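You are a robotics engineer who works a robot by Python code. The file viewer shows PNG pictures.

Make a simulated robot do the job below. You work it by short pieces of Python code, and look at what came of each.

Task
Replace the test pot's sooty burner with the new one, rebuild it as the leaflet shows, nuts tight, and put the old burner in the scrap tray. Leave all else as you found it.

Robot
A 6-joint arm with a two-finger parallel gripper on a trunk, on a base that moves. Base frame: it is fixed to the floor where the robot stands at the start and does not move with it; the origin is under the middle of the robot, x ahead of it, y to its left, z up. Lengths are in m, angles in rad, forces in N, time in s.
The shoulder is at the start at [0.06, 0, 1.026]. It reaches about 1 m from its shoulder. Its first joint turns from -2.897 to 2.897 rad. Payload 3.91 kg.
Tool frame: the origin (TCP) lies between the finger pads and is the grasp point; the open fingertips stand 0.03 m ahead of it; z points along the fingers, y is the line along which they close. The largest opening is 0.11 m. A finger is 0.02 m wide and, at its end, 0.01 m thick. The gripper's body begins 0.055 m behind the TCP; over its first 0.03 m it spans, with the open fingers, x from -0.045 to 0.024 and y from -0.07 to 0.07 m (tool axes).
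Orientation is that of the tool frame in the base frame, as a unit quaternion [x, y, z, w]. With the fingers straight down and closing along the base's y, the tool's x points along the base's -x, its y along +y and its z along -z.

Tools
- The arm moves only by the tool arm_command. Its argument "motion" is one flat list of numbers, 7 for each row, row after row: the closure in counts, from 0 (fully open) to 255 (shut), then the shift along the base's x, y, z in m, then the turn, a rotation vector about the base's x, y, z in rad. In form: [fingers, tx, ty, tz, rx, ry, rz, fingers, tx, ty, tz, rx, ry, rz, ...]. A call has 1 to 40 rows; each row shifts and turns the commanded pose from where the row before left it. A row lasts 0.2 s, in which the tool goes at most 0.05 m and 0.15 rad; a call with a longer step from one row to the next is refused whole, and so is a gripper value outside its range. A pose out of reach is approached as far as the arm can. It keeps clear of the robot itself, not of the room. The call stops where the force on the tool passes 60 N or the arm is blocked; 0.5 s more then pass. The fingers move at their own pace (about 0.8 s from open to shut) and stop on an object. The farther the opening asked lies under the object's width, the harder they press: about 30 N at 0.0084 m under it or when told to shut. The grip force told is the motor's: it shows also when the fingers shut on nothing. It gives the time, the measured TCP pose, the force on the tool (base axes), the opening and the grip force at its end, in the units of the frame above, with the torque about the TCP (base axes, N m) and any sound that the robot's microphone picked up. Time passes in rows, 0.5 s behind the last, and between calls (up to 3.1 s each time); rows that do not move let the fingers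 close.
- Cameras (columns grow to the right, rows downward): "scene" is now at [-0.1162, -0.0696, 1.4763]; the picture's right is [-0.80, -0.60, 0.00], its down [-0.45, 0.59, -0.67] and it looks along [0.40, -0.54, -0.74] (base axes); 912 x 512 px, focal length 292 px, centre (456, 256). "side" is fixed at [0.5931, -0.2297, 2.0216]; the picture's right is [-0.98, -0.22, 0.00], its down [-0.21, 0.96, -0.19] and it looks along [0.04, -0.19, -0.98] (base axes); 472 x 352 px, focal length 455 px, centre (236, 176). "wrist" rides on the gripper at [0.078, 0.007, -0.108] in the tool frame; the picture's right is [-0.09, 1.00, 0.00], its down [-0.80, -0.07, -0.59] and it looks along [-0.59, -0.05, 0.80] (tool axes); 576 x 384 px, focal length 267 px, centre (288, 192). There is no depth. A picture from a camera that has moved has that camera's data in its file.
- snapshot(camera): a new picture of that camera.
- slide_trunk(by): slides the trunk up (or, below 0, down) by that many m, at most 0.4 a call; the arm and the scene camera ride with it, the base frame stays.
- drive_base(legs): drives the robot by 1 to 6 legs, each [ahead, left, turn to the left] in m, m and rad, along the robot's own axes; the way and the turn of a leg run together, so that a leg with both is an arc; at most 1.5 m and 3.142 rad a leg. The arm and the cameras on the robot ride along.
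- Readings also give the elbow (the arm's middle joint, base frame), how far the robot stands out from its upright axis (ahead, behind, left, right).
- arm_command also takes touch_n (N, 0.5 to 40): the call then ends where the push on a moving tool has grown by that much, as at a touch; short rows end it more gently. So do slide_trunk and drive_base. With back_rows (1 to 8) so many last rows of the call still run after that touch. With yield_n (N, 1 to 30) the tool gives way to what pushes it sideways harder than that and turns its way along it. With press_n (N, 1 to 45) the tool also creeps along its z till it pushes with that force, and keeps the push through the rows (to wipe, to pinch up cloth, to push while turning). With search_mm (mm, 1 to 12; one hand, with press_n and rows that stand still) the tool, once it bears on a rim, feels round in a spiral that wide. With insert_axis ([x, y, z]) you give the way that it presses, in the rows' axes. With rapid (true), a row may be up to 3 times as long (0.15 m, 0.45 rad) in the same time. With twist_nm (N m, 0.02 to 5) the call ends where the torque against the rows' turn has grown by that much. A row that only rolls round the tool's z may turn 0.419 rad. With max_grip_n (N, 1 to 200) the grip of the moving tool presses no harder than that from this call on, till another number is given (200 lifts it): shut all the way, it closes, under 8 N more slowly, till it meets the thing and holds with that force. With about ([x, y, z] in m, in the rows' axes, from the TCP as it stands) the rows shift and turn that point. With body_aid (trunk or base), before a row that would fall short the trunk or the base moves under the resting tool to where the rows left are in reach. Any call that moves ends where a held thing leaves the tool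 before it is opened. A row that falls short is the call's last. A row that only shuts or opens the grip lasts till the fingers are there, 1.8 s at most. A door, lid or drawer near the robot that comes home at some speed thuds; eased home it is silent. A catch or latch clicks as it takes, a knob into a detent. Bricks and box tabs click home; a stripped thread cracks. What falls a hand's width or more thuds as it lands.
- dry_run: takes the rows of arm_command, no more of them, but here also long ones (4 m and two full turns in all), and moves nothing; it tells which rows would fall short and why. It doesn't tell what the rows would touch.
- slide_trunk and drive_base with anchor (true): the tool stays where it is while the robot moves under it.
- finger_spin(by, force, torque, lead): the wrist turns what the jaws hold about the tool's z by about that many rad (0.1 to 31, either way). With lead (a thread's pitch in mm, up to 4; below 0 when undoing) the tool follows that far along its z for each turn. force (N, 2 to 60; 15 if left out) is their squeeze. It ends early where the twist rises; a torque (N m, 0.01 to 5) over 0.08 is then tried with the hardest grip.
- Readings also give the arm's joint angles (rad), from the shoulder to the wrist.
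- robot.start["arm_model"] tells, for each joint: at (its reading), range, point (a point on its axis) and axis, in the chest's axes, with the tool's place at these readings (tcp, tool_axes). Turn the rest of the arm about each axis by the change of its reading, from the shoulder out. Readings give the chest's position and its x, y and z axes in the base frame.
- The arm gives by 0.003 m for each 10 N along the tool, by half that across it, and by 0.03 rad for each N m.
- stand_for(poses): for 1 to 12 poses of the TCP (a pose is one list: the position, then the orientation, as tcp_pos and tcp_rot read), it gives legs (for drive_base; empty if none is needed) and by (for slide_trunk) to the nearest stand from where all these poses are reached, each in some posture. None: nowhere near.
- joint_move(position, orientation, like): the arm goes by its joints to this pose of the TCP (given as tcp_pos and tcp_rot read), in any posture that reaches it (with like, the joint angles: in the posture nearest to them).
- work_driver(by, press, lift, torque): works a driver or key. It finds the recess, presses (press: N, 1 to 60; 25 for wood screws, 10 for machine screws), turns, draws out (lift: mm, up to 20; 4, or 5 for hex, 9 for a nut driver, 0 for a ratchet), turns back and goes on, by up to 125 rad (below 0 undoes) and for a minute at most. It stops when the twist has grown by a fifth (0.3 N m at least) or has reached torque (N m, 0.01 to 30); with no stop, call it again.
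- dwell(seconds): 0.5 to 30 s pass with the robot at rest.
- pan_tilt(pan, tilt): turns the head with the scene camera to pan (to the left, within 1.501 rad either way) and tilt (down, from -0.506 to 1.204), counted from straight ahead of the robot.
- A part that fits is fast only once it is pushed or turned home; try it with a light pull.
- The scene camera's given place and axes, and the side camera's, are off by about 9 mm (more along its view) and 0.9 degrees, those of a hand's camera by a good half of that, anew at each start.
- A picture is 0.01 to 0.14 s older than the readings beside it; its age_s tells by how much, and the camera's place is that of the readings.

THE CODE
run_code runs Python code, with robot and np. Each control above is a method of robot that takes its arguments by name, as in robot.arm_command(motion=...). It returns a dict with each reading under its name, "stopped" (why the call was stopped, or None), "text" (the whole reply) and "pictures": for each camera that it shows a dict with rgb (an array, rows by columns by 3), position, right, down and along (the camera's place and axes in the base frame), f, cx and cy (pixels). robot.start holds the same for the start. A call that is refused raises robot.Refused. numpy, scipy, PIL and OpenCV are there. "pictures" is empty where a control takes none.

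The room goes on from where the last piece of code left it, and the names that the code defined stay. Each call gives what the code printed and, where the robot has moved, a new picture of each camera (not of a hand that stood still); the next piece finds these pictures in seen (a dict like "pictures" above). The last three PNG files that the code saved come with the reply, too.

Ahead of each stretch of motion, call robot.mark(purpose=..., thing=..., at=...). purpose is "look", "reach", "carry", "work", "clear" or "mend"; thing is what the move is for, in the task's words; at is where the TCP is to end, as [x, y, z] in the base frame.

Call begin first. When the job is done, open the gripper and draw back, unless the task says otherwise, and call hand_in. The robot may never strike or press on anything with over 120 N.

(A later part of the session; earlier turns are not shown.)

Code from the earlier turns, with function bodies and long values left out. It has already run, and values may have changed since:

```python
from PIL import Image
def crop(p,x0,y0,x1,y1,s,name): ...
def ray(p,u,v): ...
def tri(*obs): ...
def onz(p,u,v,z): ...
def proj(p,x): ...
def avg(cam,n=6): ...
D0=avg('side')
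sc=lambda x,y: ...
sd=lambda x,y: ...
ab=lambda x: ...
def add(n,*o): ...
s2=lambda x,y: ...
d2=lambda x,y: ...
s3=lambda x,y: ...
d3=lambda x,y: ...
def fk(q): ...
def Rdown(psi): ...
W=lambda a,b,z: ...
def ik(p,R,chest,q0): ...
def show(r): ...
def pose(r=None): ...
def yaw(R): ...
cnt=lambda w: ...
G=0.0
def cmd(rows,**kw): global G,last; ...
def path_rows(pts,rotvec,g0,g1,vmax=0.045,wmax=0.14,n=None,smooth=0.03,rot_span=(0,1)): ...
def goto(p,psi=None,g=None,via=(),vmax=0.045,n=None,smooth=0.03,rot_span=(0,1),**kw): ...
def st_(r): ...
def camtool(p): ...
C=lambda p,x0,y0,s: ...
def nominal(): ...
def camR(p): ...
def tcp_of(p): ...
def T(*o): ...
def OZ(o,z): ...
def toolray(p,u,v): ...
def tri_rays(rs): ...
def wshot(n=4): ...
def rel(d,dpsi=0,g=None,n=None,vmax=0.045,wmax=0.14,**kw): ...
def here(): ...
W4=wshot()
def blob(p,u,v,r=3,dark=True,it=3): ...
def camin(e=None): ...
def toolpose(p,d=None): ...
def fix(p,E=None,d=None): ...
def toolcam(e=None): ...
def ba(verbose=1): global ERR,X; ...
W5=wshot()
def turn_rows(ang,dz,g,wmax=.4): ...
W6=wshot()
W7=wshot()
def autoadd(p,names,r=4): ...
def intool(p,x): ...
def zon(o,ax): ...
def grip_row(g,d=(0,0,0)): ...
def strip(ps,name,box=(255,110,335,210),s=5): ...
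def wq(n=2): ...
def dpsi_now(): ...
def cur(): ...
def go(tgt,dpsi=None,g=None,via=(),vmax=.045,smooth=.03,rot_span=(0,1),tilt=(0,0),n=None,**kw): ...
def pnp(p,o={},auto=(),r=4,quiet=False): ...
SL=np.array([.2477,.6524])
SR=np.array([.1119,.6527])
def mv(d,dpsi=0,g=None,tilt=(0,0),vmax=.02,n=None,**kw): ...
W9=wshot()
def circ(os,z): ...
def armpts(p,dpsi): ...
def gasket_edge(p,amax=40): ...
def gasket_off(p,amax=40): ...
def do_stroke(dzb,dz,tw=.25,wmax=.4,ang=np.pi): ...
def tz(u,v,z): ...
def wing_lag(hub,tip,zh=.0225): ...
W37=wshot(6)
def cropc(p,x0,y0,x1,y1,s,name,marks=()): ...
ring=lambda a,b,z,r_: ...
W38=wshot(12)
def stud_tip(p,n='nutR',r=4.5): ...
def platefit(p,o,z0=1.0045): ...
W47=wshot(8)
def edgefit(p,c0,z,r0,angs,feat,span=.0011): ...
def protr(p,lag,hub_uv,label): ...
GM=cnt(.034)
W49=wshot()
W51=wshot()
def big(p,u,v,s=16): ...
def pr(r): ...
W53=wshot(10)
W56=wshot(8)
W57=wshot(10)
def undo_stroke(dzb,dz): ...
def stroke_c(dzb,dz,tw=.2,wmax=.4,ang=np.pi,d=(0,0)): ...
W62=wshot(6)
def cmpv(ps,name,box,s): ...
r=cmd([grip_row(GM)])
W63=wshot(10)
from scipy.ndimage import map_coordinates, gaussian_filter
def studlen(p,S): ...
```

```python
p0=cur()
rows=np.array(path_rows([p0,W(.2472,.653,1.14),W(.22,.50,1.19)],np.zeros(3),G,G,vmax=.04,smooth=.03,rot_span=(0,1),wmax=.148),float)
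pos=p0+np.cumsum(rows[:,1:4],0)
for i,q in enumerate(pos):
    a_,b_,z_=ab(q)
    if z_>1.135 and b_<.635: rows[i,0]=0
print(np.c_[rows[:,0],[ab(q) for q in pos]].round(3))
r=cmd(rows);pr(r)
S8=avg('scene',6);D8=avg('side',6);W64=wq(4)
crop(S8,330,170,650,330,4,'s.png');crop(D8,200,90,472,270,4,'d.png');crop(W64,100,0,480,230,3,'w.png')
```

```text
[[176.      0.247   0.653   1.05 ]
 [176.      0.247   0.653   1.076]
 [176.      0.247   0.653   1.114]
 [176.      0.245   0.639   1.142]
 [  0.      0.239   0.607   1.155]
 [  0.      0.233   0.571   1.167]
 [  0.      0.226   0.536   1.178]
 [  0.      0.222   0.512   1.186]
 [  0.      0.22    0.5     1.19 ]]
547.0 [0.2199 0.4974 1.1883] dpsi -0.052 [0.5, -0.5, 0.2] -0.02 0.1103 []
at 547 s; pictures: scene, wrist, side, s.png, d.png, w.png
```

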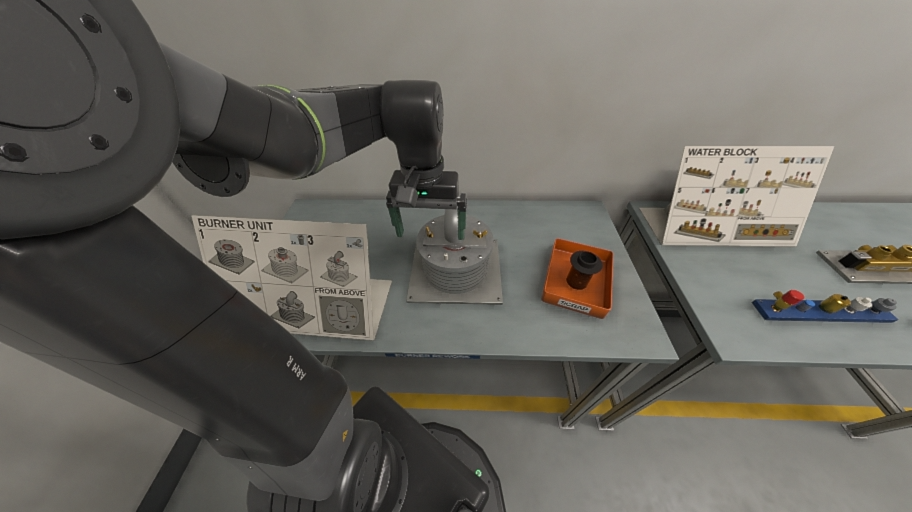

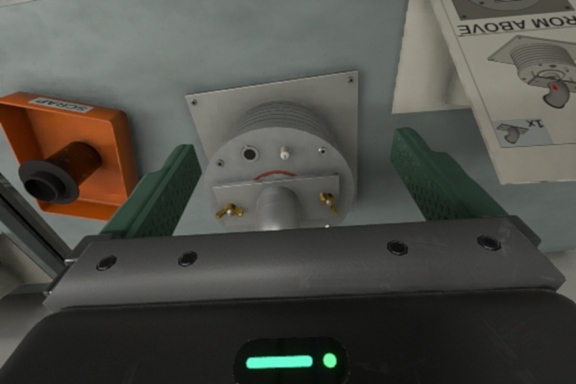

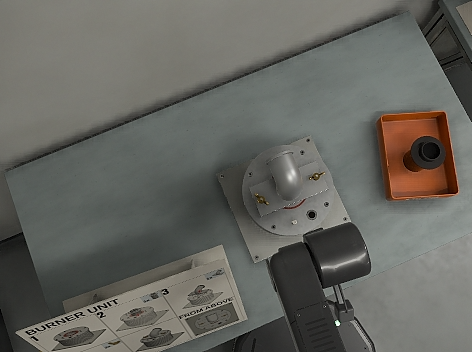

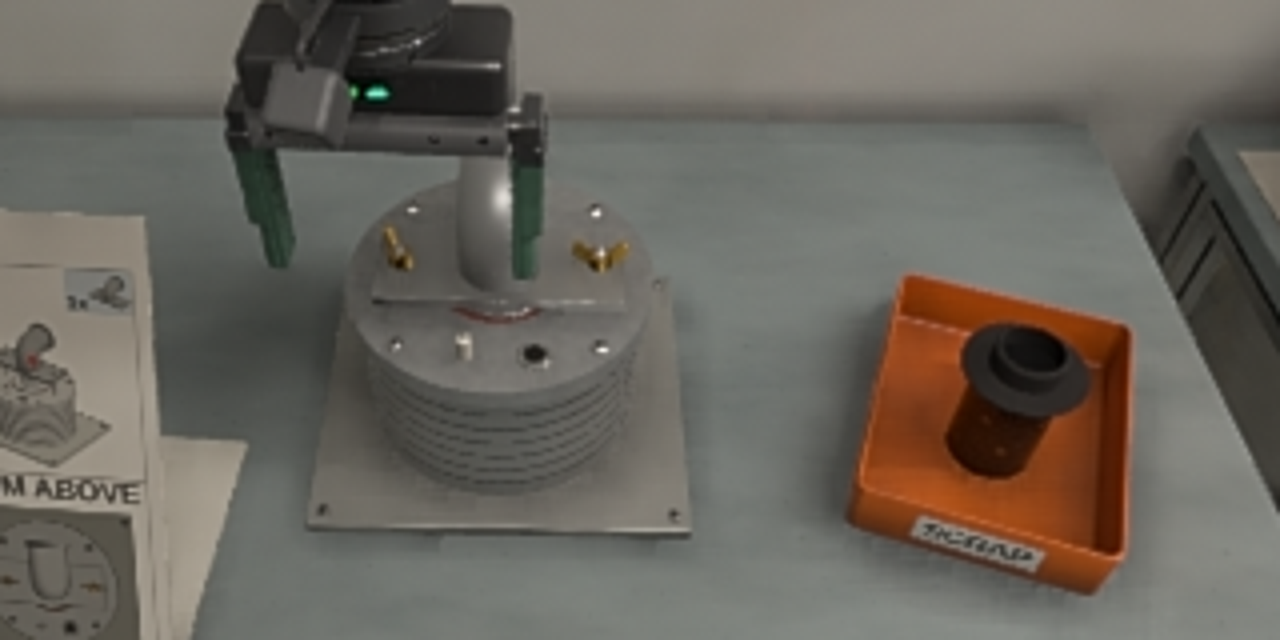

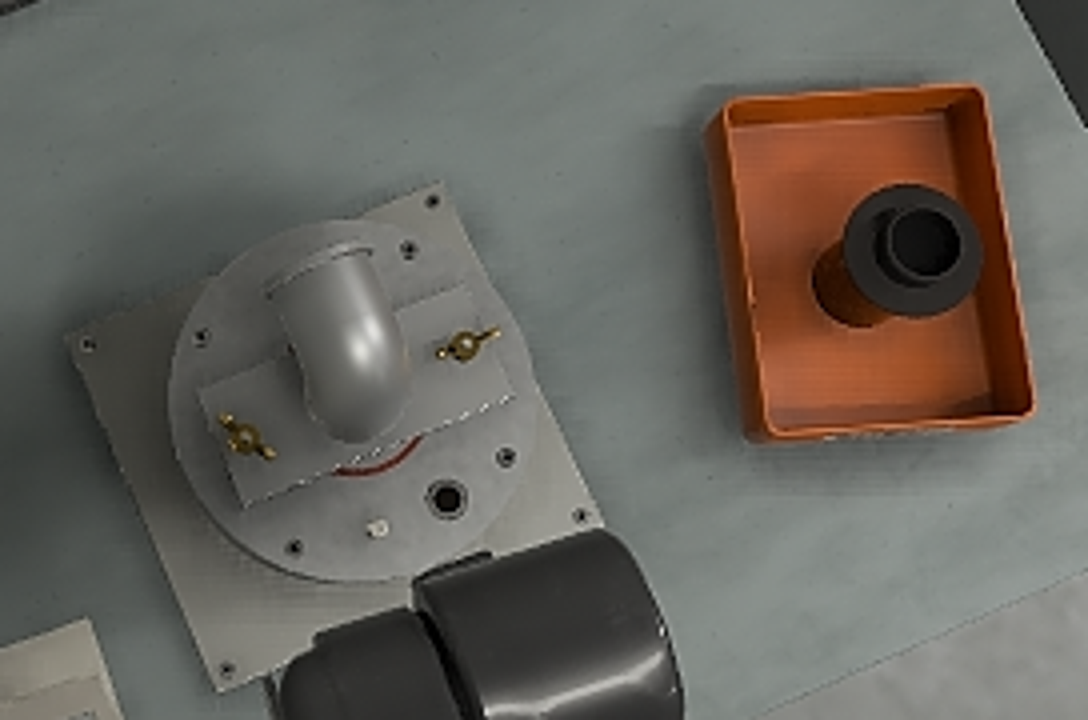

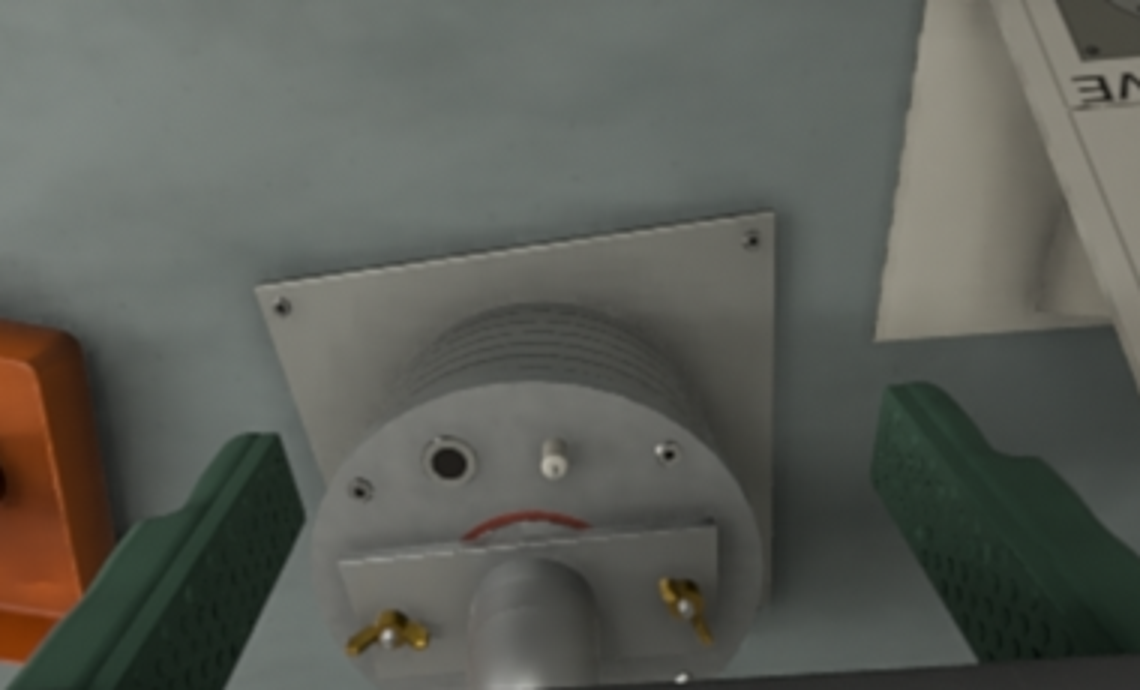

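```python
strip([D0,D8],'e.png',box=(0,0,472,352),s=2)
```

```text
at 547 s; pictures: e.png
```

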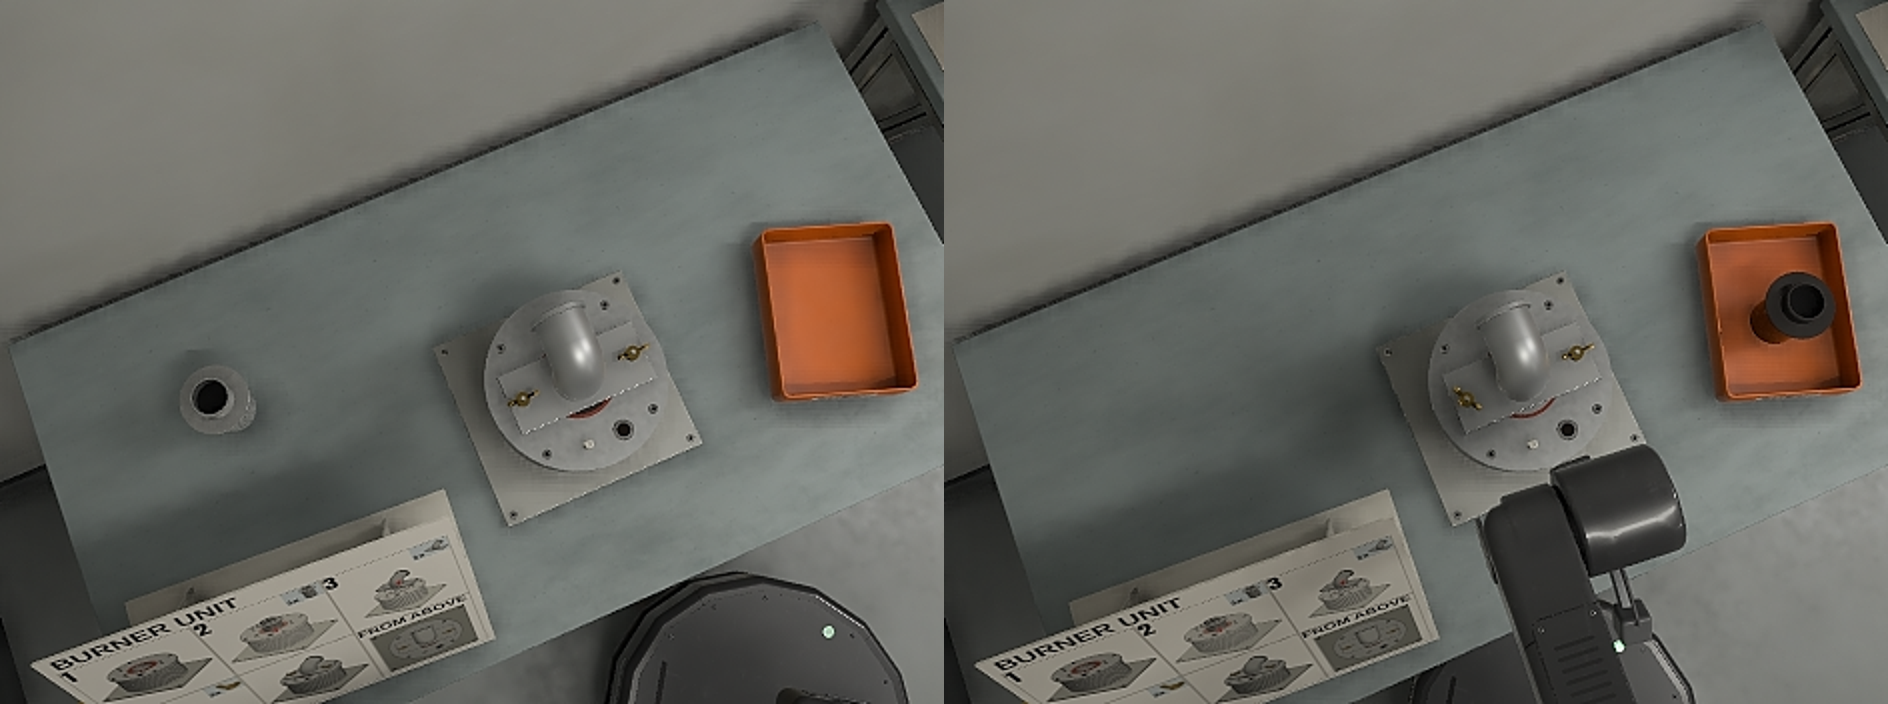

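Request:
hand_in()

```text
Handed in.
```

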